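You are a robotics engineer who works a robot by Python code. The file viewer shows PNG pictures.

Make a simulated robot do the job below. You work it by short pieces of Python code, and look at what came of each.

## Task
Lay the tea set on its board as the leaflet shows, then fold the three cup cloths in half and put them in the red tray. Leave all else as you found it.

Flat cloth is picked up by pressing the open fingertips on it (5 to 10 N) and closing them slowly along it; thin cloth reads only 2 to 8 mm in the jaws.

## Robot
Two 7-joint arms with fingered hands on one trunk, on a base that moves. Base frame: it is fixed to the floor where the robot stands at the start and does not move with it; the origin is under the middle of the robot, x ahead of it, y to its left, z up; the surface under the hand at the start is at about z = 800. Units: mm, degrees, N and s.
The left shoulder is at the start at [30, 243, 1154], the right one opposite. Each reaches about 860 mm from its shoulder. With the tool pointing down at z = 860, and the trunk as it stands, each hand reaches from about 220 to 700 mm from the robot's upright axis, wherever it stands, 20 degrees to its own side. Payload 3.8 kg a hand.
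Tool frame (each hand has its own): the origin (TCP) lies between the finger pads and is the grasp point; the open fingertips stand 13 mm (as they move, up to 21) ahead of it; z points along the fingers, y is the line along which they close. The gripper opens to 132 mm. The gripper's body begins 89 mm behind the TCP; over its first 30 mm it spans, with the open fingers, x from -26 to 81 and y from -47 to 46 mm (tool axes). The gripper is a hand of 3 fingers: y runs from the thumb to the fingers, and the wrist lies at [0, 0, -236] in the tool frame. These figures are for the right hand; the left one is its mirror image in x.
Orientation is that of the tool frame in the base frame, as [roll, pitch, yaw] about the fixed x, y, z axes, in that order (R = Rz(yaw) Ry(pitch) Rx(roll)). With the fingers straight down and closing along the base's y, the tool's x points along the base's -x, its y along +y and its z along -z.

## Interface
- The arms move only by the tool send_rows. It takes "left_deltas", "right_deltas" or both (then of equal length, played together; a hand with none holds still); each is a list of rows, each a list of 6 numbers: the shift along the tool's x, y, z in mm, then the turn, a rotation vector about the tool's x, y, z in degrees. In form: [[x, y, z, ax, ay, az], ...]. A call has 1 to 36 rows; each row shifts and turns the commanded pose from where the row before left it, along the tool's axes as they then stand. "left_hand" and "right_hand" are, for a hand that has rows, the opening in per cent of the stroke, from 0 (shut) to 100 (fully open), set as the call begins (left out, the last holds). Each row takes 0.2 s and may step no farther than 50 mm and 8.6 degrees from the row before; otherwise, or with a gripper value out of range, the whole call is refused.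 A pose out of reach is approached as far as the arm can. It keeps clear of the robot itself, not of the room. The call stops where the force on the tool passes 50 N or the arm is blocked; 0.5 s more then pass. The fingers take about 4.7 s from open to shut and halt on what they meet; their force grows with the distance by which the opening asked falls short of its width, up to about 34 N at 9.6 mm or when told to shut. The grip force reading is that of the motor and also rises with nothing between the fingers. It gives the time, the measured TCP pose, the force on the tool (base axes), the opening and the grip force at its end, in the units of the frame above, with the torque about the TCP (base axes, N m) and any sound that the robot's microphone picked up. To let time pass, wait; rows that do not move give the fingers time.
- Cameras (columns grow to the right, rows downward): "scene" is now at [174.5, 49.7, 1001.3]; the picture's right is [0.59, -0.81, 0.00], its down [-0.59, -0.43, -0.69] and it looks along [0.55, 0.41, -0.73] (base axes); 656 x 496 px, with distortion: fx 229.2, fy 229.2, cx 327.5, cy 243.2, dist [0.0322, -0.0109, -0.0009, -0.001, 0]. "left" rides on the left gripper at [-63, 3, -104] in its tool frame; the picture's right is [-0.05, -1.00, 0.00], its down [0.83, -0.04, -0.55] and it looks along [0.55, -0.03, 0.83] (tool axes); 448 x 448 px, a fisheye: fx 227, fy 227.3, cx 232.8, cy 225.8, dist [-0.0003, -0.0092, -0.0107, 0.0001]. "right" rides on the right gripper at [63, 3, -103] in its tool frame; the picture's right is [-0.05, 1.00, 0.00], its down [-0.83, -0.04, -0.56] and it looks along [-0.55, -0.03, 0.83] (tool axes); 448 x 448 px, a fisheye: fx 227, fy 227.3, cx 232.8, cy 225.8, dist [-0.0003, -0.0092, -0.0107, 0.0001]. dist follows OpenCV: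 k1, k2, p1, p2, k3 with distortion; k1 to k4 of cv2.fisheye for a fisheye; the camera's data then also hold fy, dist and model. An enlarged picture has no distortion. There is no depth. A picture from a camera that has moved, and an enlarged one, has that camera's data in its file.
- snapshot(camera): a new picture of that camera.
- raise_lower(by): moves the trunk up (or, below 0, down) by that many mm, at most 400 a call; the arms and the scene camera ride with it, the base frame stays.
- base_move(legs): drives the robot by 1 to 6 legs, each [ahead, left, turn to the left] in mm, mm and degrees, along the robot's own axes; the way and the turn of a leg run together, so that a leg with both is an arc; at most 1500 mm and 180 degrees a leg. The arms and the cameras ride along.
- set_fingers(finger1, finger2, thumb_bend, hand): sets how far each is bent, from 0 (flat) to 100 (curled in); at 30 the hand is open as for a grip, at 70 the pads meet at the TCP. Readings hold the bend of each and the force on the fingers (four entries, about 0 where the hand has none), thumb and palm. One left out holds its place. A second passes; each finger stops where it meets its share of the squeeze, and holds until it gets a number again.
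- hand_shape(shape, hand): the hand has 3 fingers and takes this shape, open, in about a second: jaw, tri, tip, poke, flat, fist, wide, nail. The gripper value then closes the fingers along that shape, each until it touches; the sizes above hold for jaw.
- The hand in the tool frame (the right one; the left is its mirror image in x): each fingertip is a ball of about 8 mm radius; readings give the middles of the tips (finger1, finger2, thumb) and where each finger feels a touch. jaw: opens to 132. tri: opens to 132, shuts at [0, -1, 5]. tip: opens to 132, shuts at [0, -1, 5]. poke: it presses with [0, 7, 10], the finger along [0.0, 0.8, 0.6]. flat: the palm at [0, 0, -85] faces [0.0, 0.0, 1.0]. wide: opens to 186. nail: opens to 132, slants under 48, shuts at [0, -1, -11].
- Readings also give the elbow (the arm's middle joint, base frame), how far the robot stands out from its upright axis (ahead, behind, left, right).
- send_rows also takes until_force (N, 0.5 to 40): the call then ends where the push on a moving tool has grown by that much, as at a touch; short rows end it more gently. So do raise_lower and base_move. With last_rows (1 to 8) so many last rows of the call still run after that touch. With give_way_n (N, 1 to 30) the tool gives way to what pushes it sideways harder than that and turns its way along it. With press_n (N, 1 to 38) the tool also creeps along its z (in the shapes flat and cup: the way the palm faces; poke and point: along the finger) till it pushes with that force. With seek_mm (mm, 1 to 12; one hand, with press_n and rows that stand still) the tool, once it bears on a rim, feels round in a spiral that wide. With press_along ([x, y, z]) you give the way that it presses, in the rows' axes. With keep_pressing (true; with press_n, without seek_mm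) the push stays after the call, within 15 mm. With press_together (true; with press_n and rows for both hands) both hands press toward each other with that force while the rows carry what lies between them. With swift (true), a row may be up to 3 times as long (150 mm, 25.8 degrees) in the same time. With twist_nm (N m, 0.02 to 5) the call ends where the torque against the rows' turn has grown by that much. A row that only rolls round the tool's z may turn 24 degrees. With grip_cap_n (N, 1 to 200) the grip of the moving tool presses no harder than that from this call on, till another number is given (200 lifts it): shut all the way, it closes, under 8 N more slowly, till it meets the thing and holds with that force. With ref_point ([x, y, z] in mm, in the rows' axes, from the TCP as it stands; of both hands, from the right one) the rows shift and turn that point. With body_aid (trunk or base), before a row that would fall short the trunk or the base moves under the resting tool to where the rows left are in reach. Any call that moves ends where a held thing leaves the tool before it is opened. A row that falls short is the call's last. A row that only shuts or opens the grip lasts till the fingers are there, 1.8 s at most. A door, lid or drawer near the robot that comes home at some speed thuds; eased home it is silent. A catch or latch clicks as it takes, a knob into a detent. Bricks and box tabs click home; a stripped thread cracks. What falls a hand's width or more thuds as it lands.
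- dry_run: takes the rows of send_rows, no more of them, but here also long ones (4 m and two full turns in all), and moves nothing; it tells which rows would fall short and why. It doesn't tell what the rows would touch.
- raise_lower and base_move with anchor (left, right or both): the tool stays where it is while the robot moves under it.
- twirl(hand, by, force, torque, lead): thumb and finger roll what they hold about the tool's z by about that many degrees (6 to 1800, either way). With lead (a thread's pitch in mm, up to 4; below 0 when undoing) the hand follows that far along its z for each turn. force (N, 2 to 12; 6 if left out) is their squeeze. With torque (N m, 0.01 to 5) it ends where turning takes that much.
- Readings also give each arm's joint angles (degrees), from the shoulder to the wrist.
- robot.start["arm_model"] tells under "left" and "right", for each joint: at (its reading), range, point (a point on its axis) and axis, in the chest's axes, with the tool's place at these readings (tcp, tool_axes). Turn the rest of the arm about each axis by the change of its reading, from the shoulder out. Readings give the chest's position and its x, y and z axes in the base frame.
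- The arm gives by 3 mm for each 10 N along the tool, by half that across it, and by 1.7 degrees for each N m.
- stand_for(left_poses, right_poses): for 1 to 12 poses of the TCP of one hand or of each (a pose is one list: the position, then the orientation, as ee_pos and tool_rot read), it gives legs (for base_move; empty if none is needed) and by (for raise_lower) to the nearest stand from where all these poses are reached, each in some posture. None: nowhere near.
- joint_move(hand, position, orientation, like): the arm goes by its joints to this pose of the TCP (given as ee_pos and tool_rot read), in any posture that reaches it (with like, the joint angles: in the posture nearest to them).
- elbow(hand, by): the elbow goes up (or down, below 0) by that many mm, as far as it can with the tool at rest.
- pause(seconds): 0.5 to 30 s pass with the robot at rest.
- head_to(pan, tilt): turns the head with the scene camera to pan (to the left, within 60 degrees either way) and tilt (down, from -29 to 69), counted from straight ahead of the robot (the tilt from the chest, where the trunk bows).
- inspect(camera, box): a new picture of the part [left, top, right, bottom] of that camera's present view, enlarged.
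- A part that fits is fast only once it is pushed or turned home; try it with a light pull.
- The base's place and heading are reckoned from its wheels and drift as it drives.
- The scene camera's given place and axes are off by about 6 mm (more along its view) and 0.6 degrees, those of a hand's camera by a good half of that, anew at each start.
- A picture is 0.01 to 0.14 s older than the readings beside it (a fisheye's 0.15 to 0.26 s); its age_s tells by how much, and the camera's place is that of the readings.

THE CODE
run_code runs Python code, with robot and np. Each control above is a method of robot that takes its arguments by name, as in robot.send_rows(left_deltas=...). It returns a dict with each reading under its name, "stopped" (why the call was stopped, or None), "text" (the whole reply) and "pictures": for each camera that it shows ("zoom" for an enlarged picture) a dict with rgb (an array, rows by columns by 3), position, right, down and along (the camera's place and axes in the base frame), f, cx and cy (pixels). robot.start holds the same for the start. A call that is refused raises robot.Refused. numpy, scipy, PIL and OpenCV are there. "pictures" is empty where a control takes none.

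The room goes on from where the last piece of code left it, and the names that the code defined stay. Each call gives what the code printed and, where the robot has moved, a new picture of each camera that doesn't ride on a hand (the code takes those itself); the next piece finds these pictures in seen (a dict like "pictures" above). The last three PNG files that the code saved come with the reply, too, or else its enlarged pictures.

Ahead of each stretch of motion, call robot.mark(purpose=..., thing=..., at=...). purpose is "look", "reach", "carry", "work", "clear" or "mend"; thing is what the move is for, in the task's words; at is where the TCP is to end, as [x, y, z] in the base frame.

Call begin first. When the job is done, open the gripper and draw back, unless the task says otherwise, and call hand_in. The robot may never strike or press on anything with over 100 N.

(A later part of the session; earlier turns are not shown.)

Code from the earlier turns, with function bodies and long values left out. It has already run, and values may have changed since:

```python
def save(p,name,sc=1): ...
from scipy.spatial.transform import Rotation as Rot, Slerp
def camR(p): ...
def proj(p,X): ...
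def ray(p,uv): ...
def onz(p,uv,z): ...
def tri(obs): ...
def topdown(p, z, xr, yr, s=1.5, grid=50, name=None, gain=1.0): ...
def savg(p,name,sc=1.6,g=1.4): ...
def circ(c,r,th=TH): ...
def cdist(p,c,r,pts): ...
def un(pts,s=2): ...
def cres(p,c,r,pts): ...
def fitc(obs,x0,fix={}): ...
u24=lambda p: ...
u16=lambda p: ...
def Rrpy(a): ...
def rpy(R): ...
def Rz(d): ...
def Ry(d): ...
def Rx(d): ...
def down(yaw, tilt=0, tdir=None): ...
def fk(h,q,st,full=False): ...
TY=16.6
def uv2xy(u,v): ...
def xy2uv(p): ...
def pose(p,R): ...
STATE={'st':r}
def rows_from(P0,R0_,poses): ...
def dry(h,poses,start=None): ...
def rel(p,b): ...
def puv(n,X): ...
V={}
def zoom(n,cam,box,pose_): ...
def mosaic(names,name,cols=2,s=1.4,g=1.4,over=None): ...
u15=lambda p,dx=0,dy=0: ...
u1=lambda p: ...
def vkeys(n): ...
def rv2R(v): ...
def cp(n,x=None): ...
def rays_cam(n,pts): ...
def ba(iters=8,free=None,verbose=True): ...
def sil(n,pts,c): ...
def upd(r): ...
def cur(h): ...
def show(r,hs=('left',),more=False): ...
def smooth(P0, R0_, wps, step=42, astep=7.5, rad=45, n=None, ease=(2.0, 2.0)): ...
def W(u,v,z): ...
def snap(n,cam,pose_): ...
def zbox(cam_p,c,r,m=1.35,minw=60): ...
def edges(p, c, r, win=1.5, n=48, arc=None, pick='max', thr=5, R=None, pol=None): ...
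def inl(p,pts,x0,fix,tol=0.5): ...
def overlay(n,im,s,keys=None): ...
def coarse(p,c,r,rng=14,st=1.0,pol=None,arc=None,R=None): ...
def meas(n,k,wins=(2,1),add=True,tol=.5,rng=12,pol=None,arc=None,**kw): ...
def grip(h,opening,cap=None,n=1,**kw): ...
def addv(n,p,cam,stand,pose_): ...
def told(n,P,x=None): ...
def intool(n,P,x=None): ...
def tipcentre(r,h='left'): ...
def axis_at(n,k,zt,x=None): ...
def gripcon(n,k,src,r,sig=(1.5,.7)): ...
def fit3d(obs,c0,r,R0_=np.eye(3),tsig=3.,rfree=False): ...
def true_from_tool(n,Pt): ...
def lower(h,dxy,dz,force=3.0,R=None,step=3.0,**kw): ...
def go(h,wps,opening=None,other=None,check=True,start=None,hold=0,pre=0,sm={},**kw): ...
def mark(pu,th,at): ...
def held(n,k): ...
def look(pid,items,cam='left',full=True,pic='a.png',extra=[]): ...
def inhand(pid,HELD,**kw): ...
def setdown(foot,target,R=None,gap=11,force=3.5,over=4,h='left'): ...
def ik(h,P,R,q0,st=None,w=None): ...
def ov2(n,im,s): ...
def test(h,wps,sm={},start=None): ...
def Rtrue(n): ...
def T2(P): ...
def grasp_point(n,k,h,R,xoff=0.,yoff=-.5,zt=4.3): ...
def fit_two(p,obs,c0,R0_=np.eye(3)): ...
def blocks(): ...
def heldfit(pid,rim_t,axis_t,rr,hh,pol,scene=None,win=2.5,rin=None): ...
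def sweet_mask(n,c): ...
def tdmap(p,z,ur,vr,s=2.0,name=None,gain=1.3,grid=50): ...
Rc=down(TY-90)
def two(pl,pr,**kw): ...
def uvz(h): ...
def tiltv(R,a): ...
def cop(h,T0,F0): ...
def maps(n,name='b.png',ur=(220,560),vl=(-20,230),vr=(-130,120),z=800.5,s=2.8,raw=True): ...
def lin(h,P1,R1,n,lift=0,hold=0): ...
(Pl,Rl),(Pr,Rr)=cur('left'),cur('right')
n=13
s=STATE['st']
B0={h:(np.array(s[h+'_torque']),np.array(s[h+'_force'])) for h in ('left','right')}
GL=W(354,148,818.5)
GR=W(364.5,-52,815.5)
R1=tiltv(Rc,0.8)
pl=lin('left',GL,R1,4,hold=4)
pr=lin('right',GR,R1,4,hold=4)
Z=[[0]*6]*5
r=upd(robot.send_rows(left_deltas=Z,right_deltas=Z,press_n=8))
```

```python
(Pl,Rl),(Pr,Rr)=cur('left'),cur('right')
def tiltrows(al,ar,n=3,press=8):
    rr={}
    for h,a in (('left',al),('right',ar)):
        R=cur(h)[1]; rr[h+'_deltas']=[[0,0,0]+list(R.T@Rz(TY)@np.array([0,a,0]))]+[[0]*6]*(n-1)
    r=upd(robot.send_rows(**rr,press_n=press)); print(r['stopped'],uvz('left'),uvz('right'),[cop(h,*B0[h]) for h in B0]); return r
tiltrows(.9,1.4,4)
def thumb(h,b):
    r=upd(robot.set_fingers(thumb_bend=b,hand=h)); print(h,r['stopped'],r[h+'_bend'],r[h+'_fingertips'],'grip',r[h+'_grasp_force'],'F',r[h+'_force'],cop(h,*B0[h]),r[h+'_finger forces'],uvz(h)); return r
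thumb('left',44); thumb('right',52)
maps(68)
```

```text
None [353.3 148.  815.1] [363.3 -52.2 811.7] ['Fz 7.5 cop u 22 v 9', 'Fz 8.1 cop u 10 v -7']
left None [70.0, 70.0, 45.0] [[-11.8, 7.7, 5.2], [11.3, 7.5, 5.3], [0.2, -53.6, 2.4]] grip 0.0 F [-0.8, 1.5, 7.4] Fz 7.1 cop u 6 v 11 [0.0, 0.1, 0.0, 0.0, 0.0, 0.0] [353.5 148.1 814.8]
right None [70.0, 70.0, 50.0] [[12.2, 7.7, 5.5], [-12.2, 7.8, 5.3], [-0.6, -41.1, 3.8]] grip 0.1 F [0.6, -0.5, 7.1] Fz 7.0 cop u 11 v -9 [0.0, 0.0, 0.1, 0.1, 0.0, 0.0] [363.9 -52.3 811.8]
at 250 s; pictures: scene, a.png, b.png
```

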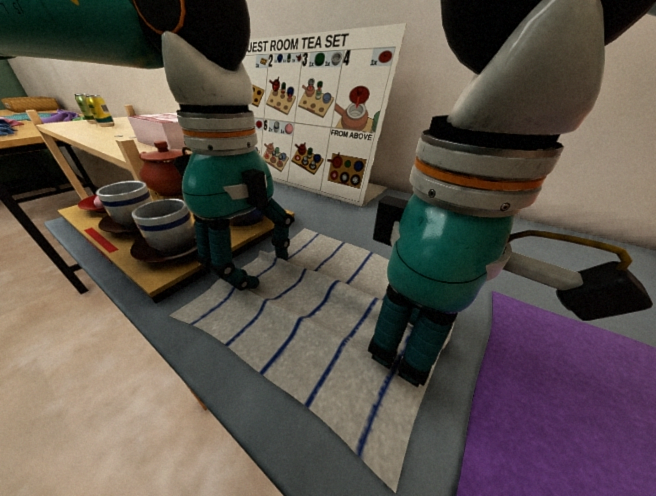

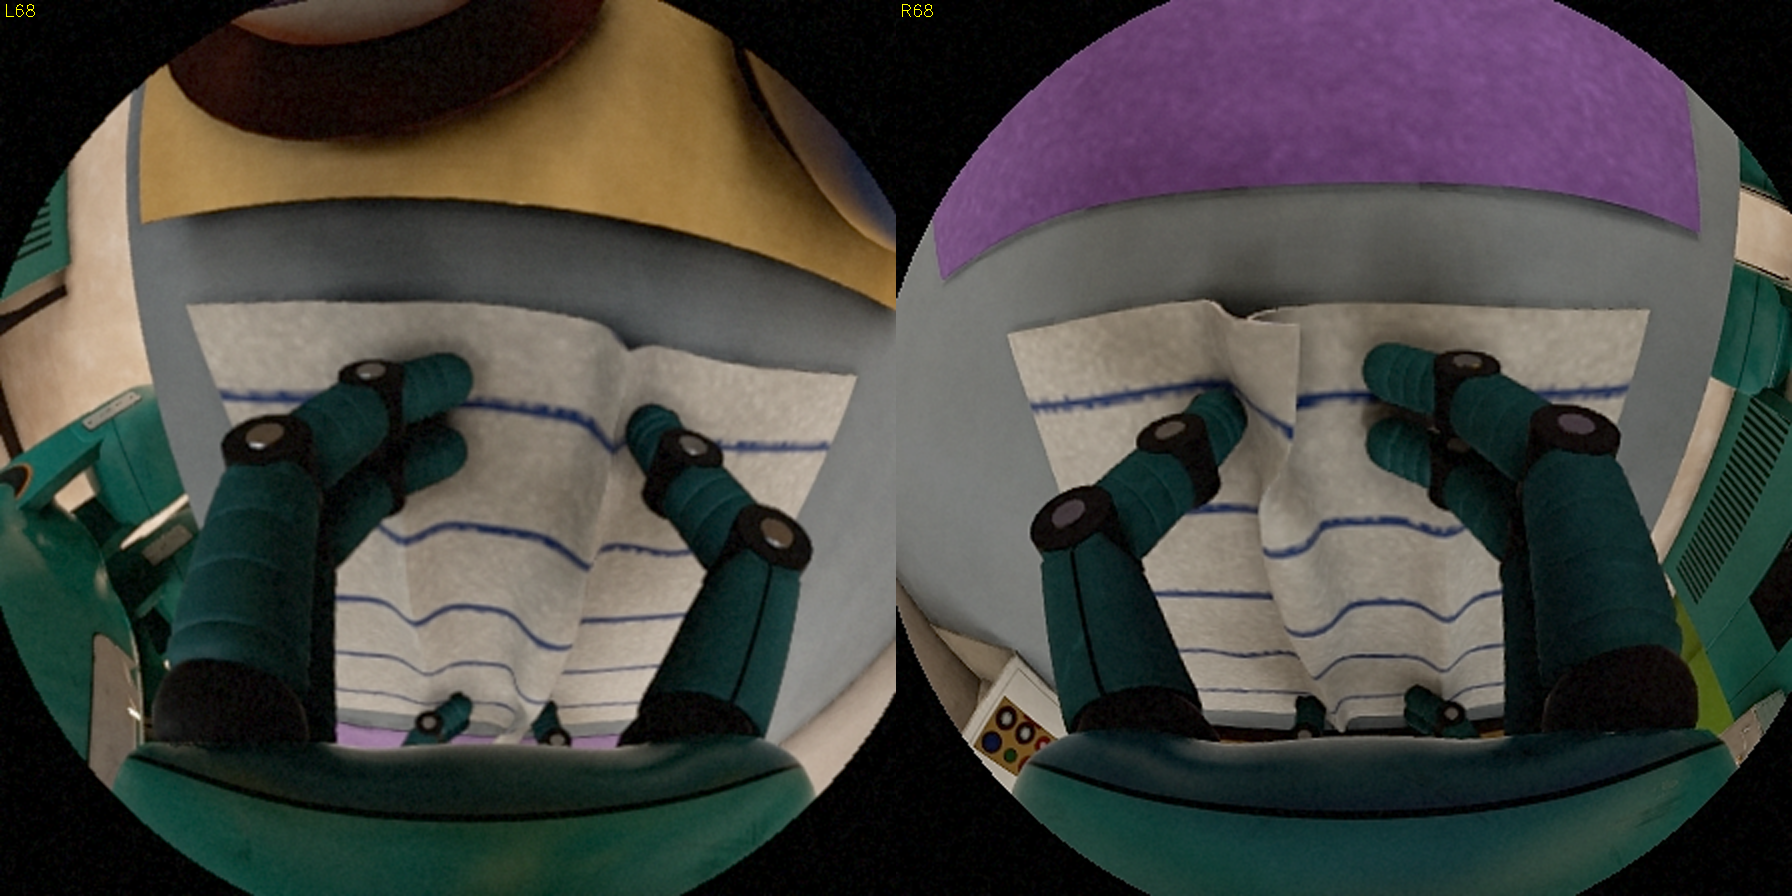

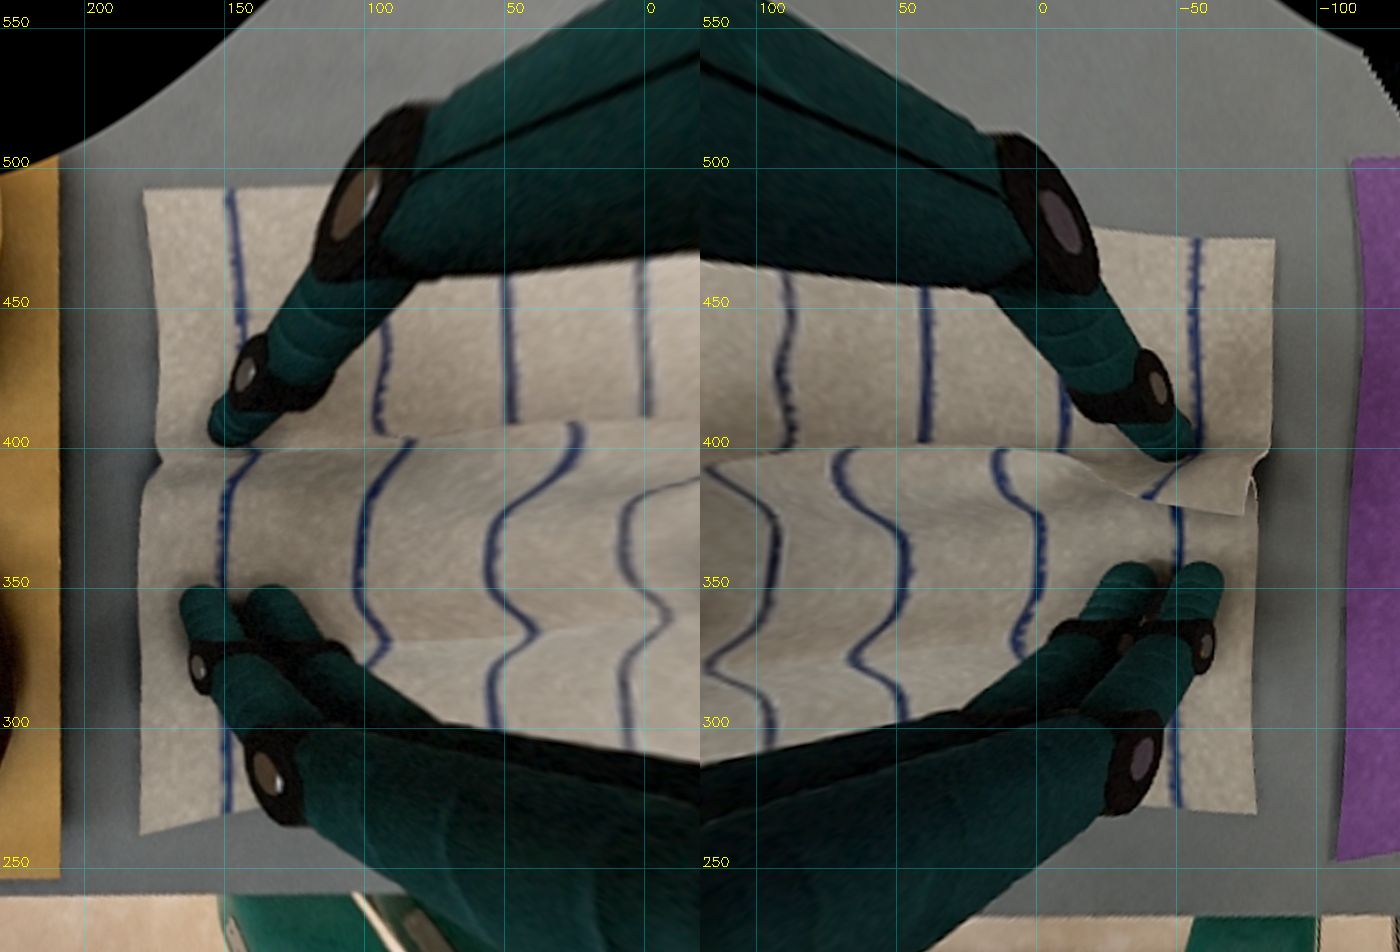

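```python
tiltrows(.7,0.2,2)
thumb('left',58); thumb('right',62)
maps(69)
```

```text
None [354.5 148.  815.2] [364.3 -52.1 811.9] ['Fz 7.5 cop u 41 v 13', 'Fz 8.8 cop u 19 v -8']
left None [70.0, 70.0, 53.0] [[-12.5, 8.0, 4.6], [11.3, 7.5, 5.3], [0.0, -40.0, 4.5]] grip 0.1 F [5.7, 2.5, 8.6] Fz 8.3 cop u 53 v -3 [0.0, 0.1, 0.0, 0.1, 0.0, 0.0] [358.1 147.1 816.3]
right None [71.0, 71.0, 65.0] [[12.4, 6.5, 3.4], [-11.9, 6.8, 6.3], [0.1, -14.5, 1.9]] grip 0.1 F [-0.7, 0.2, 7.4] Fz 7.3 cop u 3 v -4 [0.0, 0.0, 0.0, 0.0, 0.0, 0.1] [364.8 -51.8 811.3]
at 253 s; pictures: scene, a.png, b.png
```

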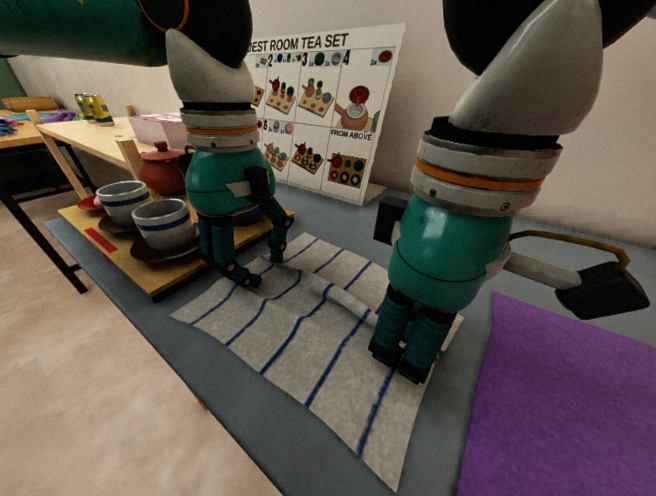

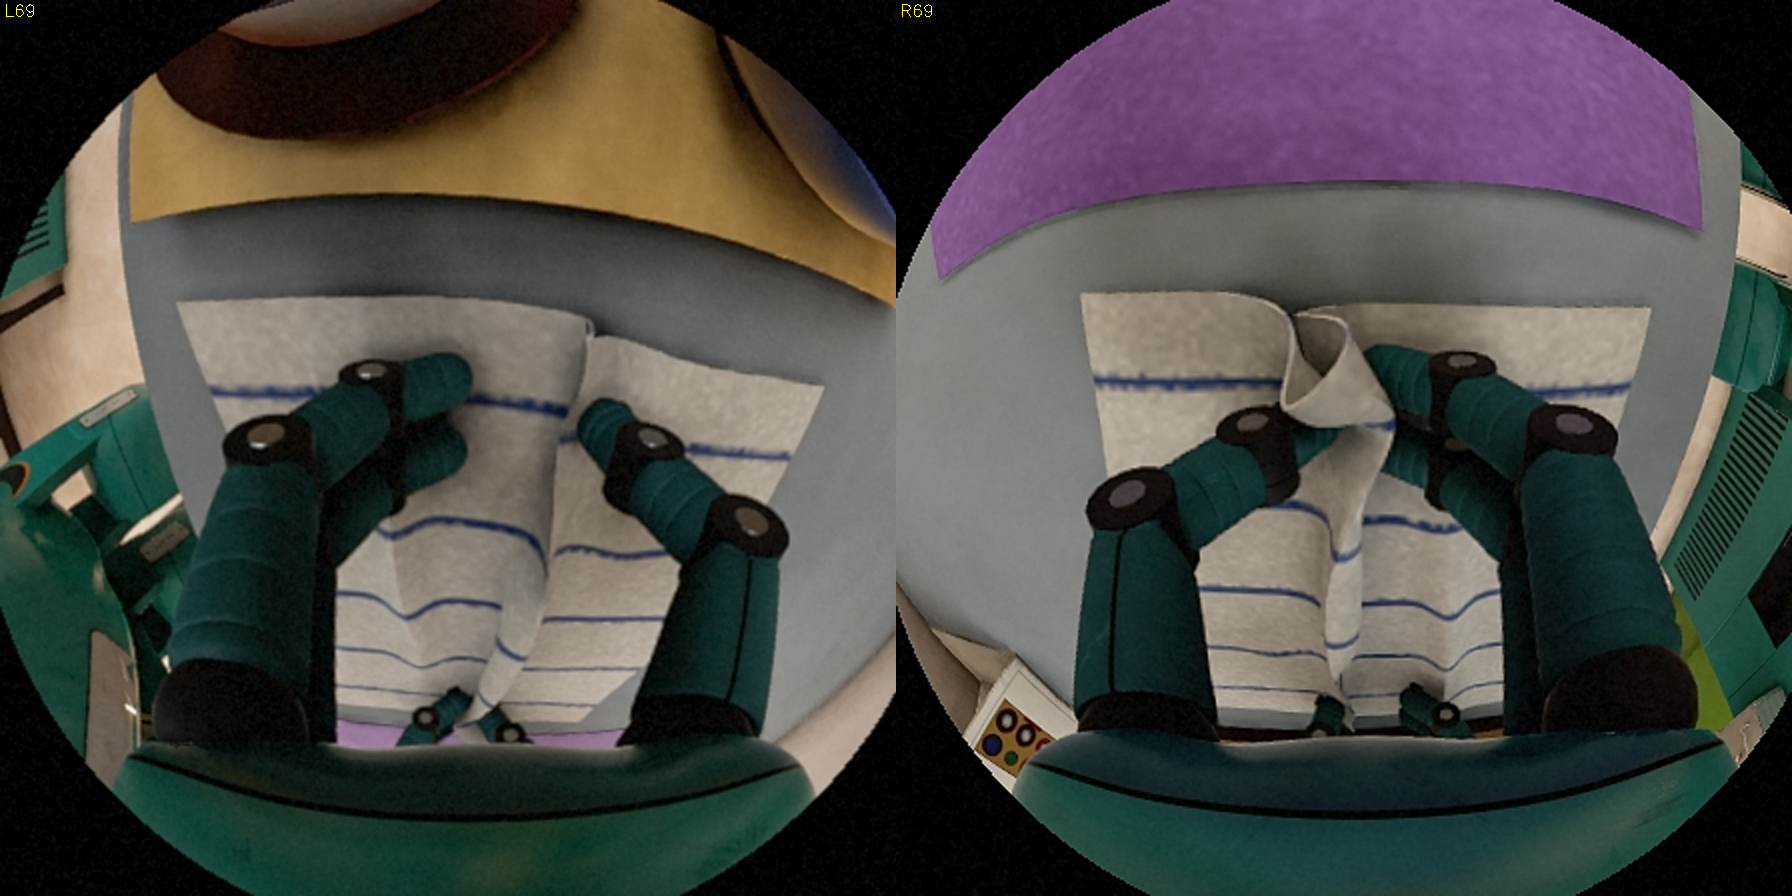

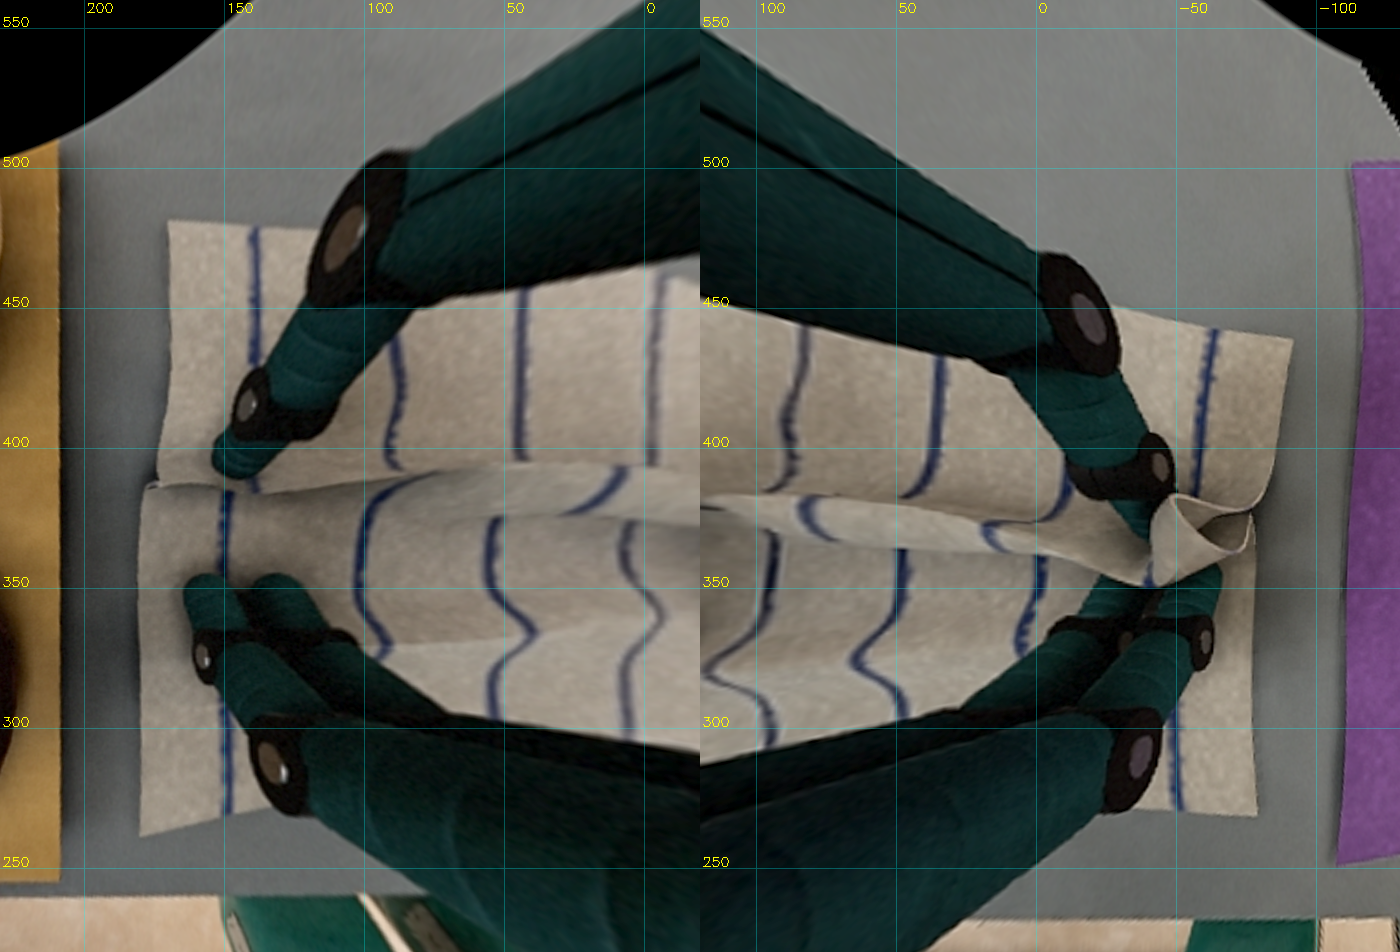

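```python
tiltrows(-1.0,0.0,2,press=7)
thumb('left',66)
maps(70)
```

```text
None [356.1 147.6 815.7] [363.5 -51.9 811.1] ['Fz 6.6 cop u 53 v 9', 'Fz 6.6 cop u 10 v -9']
left None [70.0, 70.0, 64.0] [[-12.5, 8.0, 4.6], [11.3, 7.5, 5.3], [-0.1, -22.1, 5.2]] grip 0.1 F [5.4, 0.9, 8.3] Fz 8.0 cop u 37 v 6 [0.0, 0.0, 0.0, 0.1, 0.0, 0.0] [357.6 147.5 816.2]
at 255 s; pictures: scene, a.png, b.png
```

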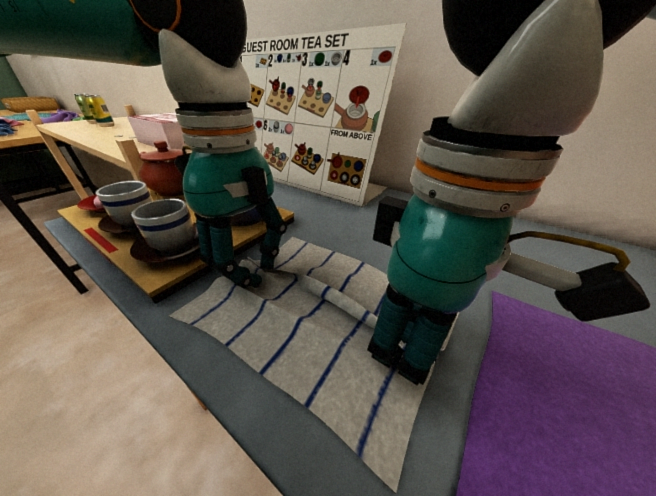

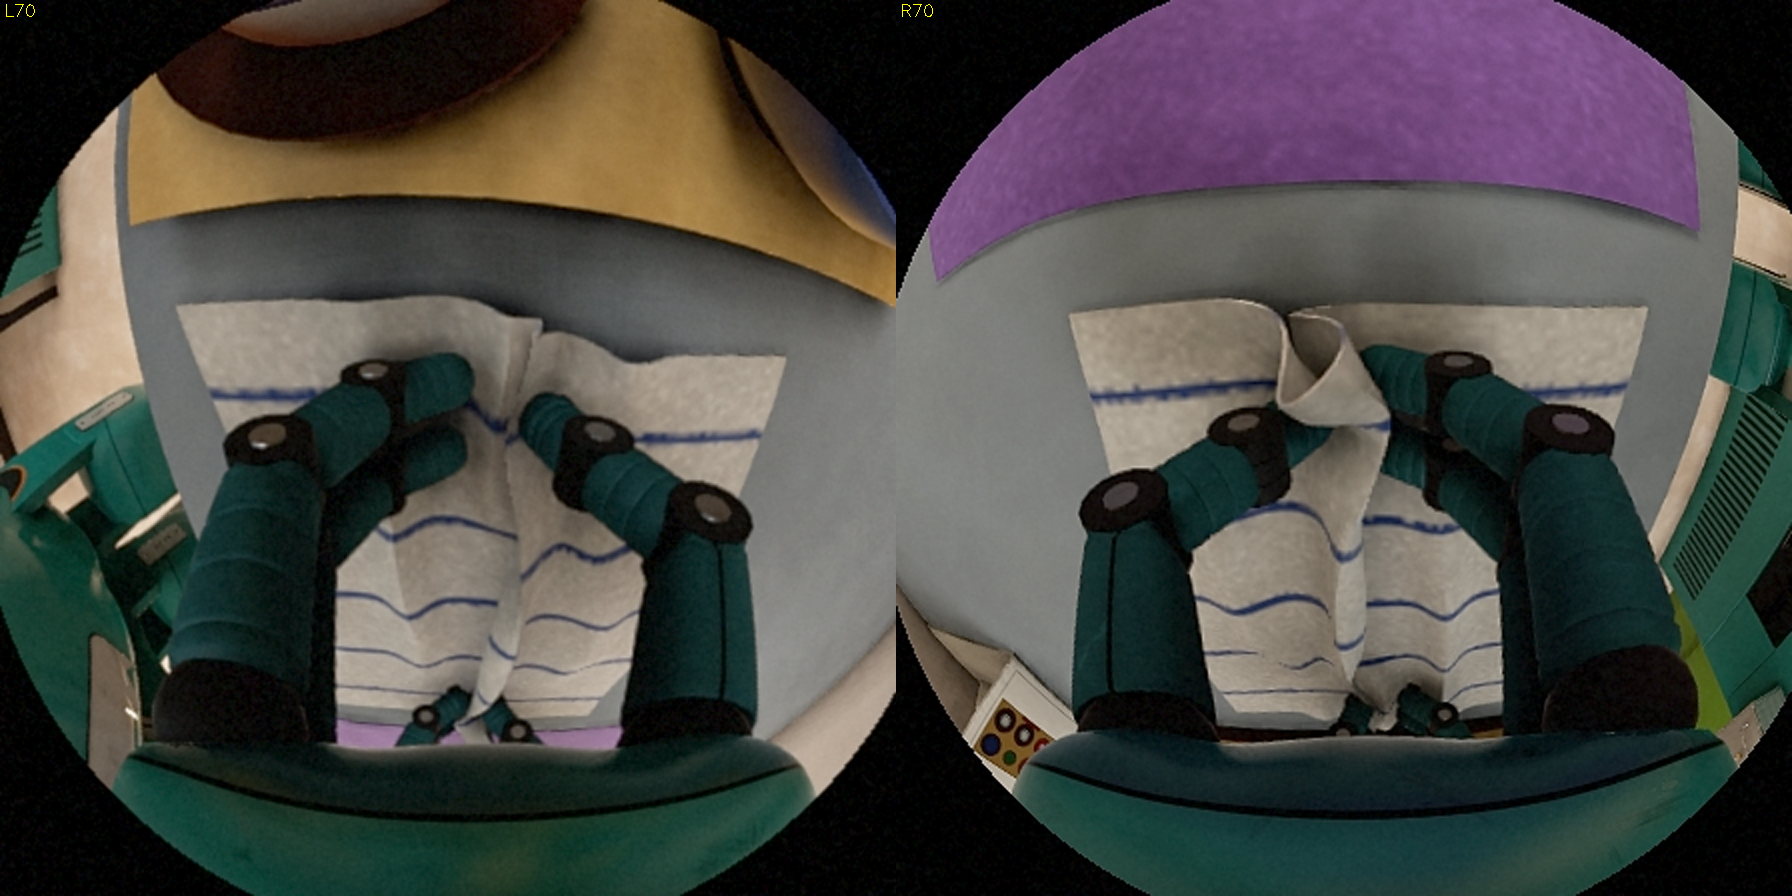

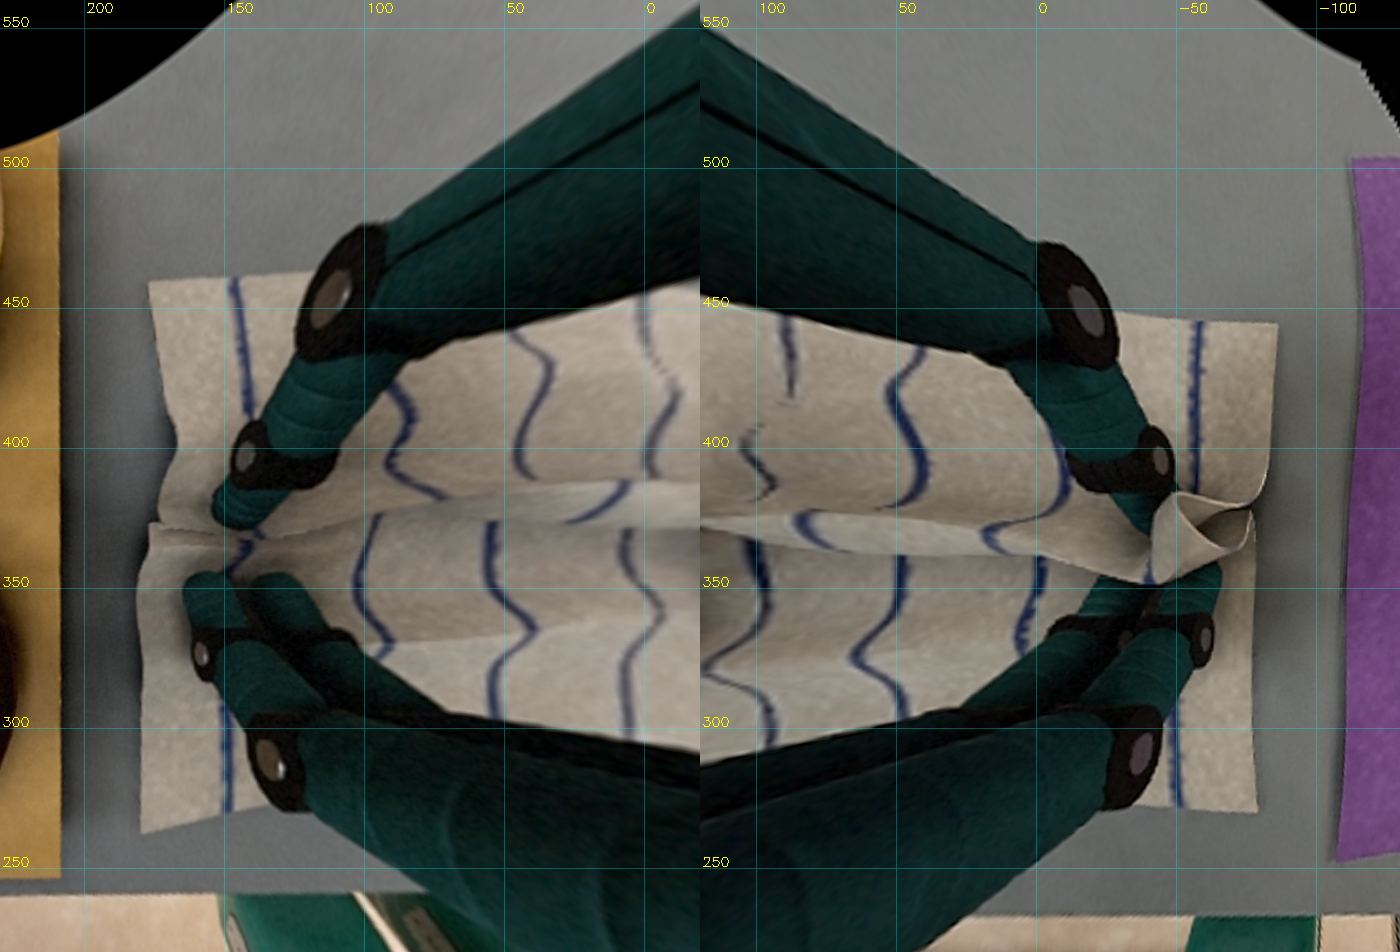

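```python
def fing(h,f,t):
    r=upd(robot.set_fingers(finger1=f,finger2=f,thumb_bend=t,hand=h)); print(h,r['stopped'],r[h+'_bend'],r[h+'_fingertips'],'open',r[h+'_opening'],'grip',r[h+'_grasp_force'],'F',r[h+'_force'],r[h+'_finger forces'],uvz(h)); return r
fing('left',72,78); fing('right',72,78)
maps(71)
```

```text
left None [70.0, 70.0, 69.0] [[-11.4, 8.4, 4.2], [12.1, 8.2, 4.3], [-0.8, -7.8, 1.8]] open 5.0 grip 0.1 F [2.2, 0.4, 4.3] [0.1, 0.0, 0.1, 0.0, 0.0, 0.0] [354.6 147.9 814.4]
right None [70.0, 70.0, 69.0] [[12.0, 9.4, 4.2], [-11.6, 8.9, 5.1], [0.3, -7.6, 2.1]] open 5.0 grip 0.0 F [3.6, 1.9, 7.6] [0.1, 0.0, 0.1, 0.1, 0.0, 0.0] [366.8 -51.7 811.6]
at 256 s; pictures: scene, a.png, b.png
```

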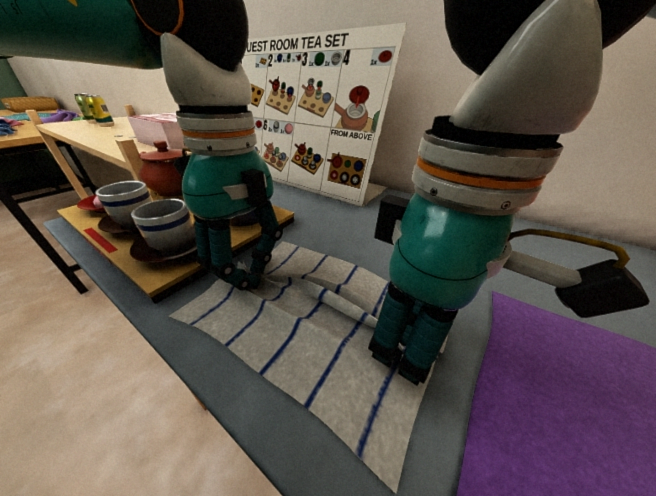

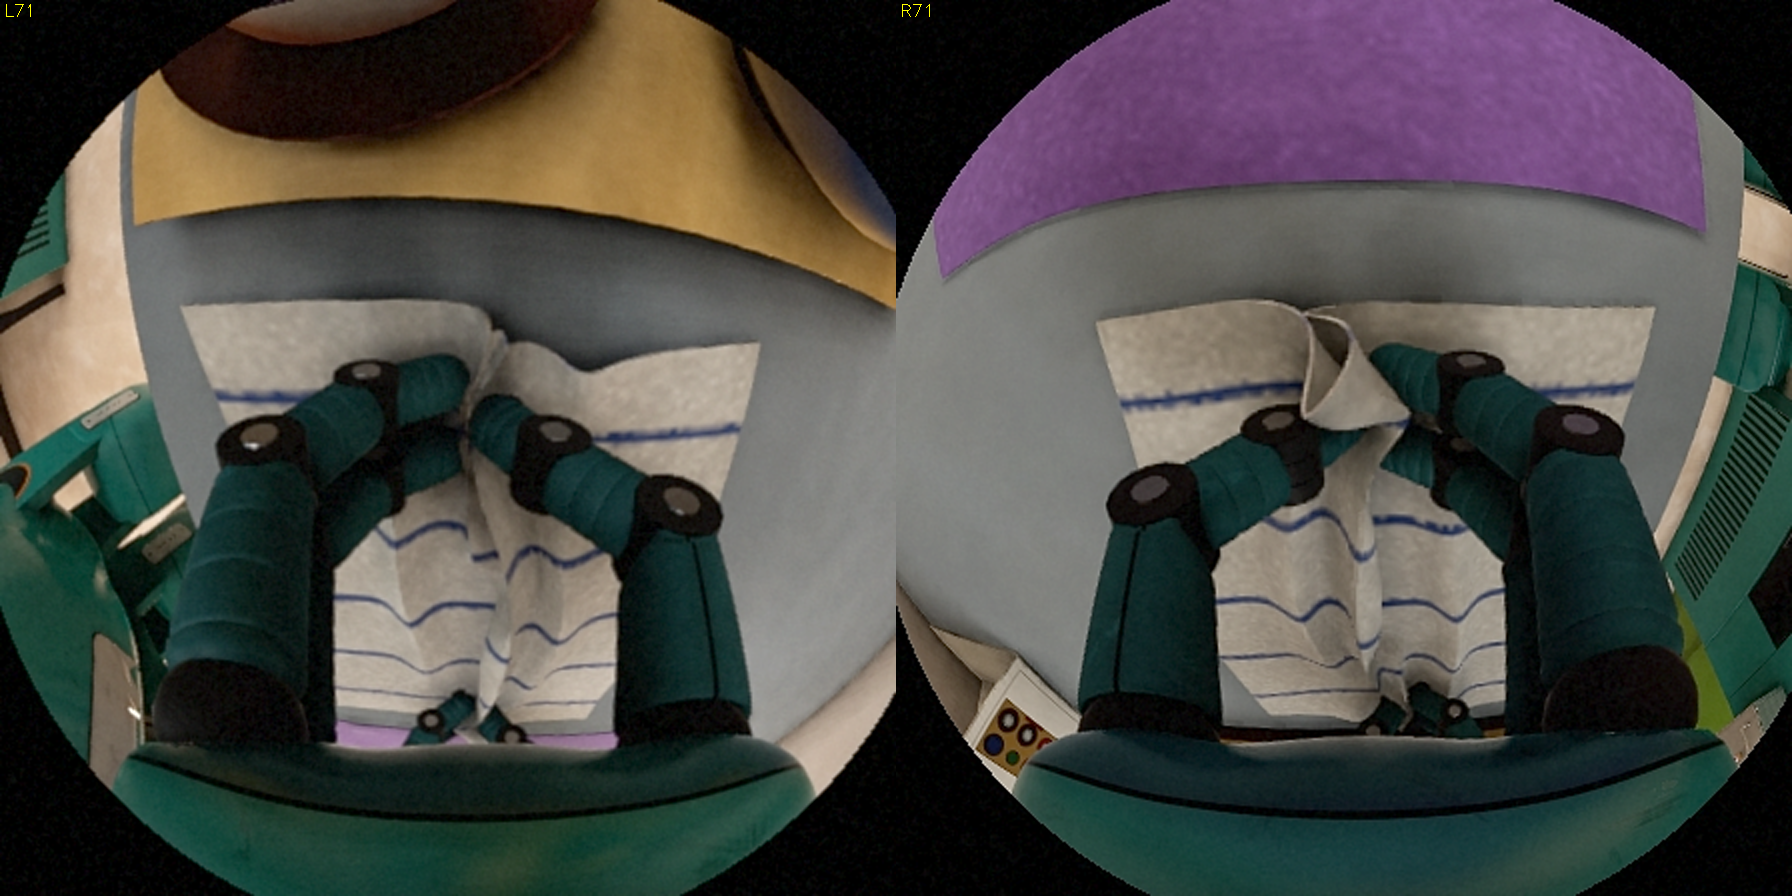

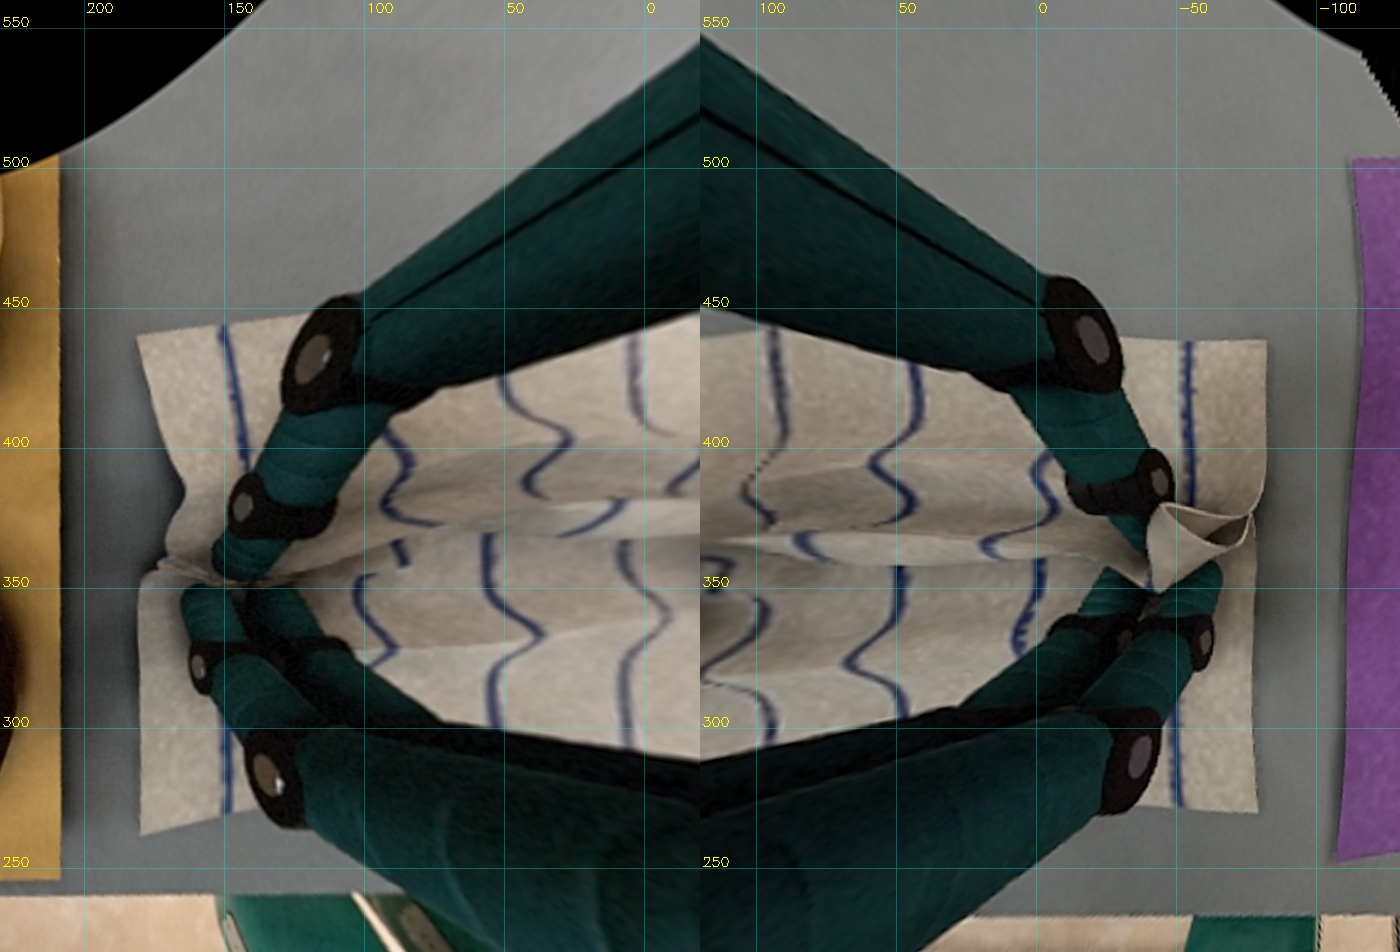

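```python
(Pl,Rl),(Pr,Rr)=cur('left'),cur('right')
zs=np.cumsum([3,5,7,9,11,12,13,13,13,13,13,12,10,7,4,0,0])
mark('work','striped cup cloth',Pl+[0,0,zs[-1]])
def blend(R0,R1,t): return R0@Rot.from_rotvec(Rot.from_matrix(R0.T@R1).as_rotvec()*t).as_matrix()
pl=[(Pl+W(6,-1,0)*z/zs[-1]+[0,0,z],blend(Rl,Rc,z/zs[-1])) for z in zs]; pr=[(Pr+[0,0,z],blend(Rr,Rc,z/zs[-1])) for z in zs]
r=two(pl,pr); print(uvz('left'),uvz('right'))
snap('L72','left','l72'); snap('R72','right','r72'); mosaic(['L72','R72'],'a.png',s=2.0)
snap('s72','scene','s47'); savg(V['s72']['p'],'b.png',2.2)
```

```text
t 259.8 stopped None  ["left joints allow a turn about the tool's z of: [240.0, -100.0]", "right joints allow a turn about the tool's z of: [250.0, -90.0]"]
  left [303.0, 243.6, 957.6] [179.6, 0.2, -73.5] F [-0.1, 0.0, 0.1] T [0.0, -0.03, -0.01] open 4.3 grip 0.0
    q [59.4, 82.7, -33.2, 137.4, -84.1, 97.3, 69.0] ff [0.0, 0.0, 0.0, 0.0, 0.1, 0.0] tips [[-11.5, 10.3, 5.0], [12.3, 8.1, 5.1], [0.1, -5.1, 1.9]] elb [102.0, 458.9, 1154.9]
  right [363.5, 55.1, 953.1] [179.4, -0.4, -73.4] F [-0.4, 0.7, -0.3] T [-0.11, -0.06, -0.01] open 3.2 grip 0.1
    q [105.2, 25.5, -72.5, 107.9, 93.4, -90.5, -75.8] ff [0.1, 0.1, 0.0, 0.0, 0.0, 0.0] tips [[12.1, 10.3, 4.5], [-11.2, 9.7, 4.7], [0.6, -3.4, -0.1]] elb [493.0, -213.0, 1186.8]
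[360.  146.9 957.6] [364.1 -51.  953.1]
at 261 s; pictures: scene, a.png, b.png
```

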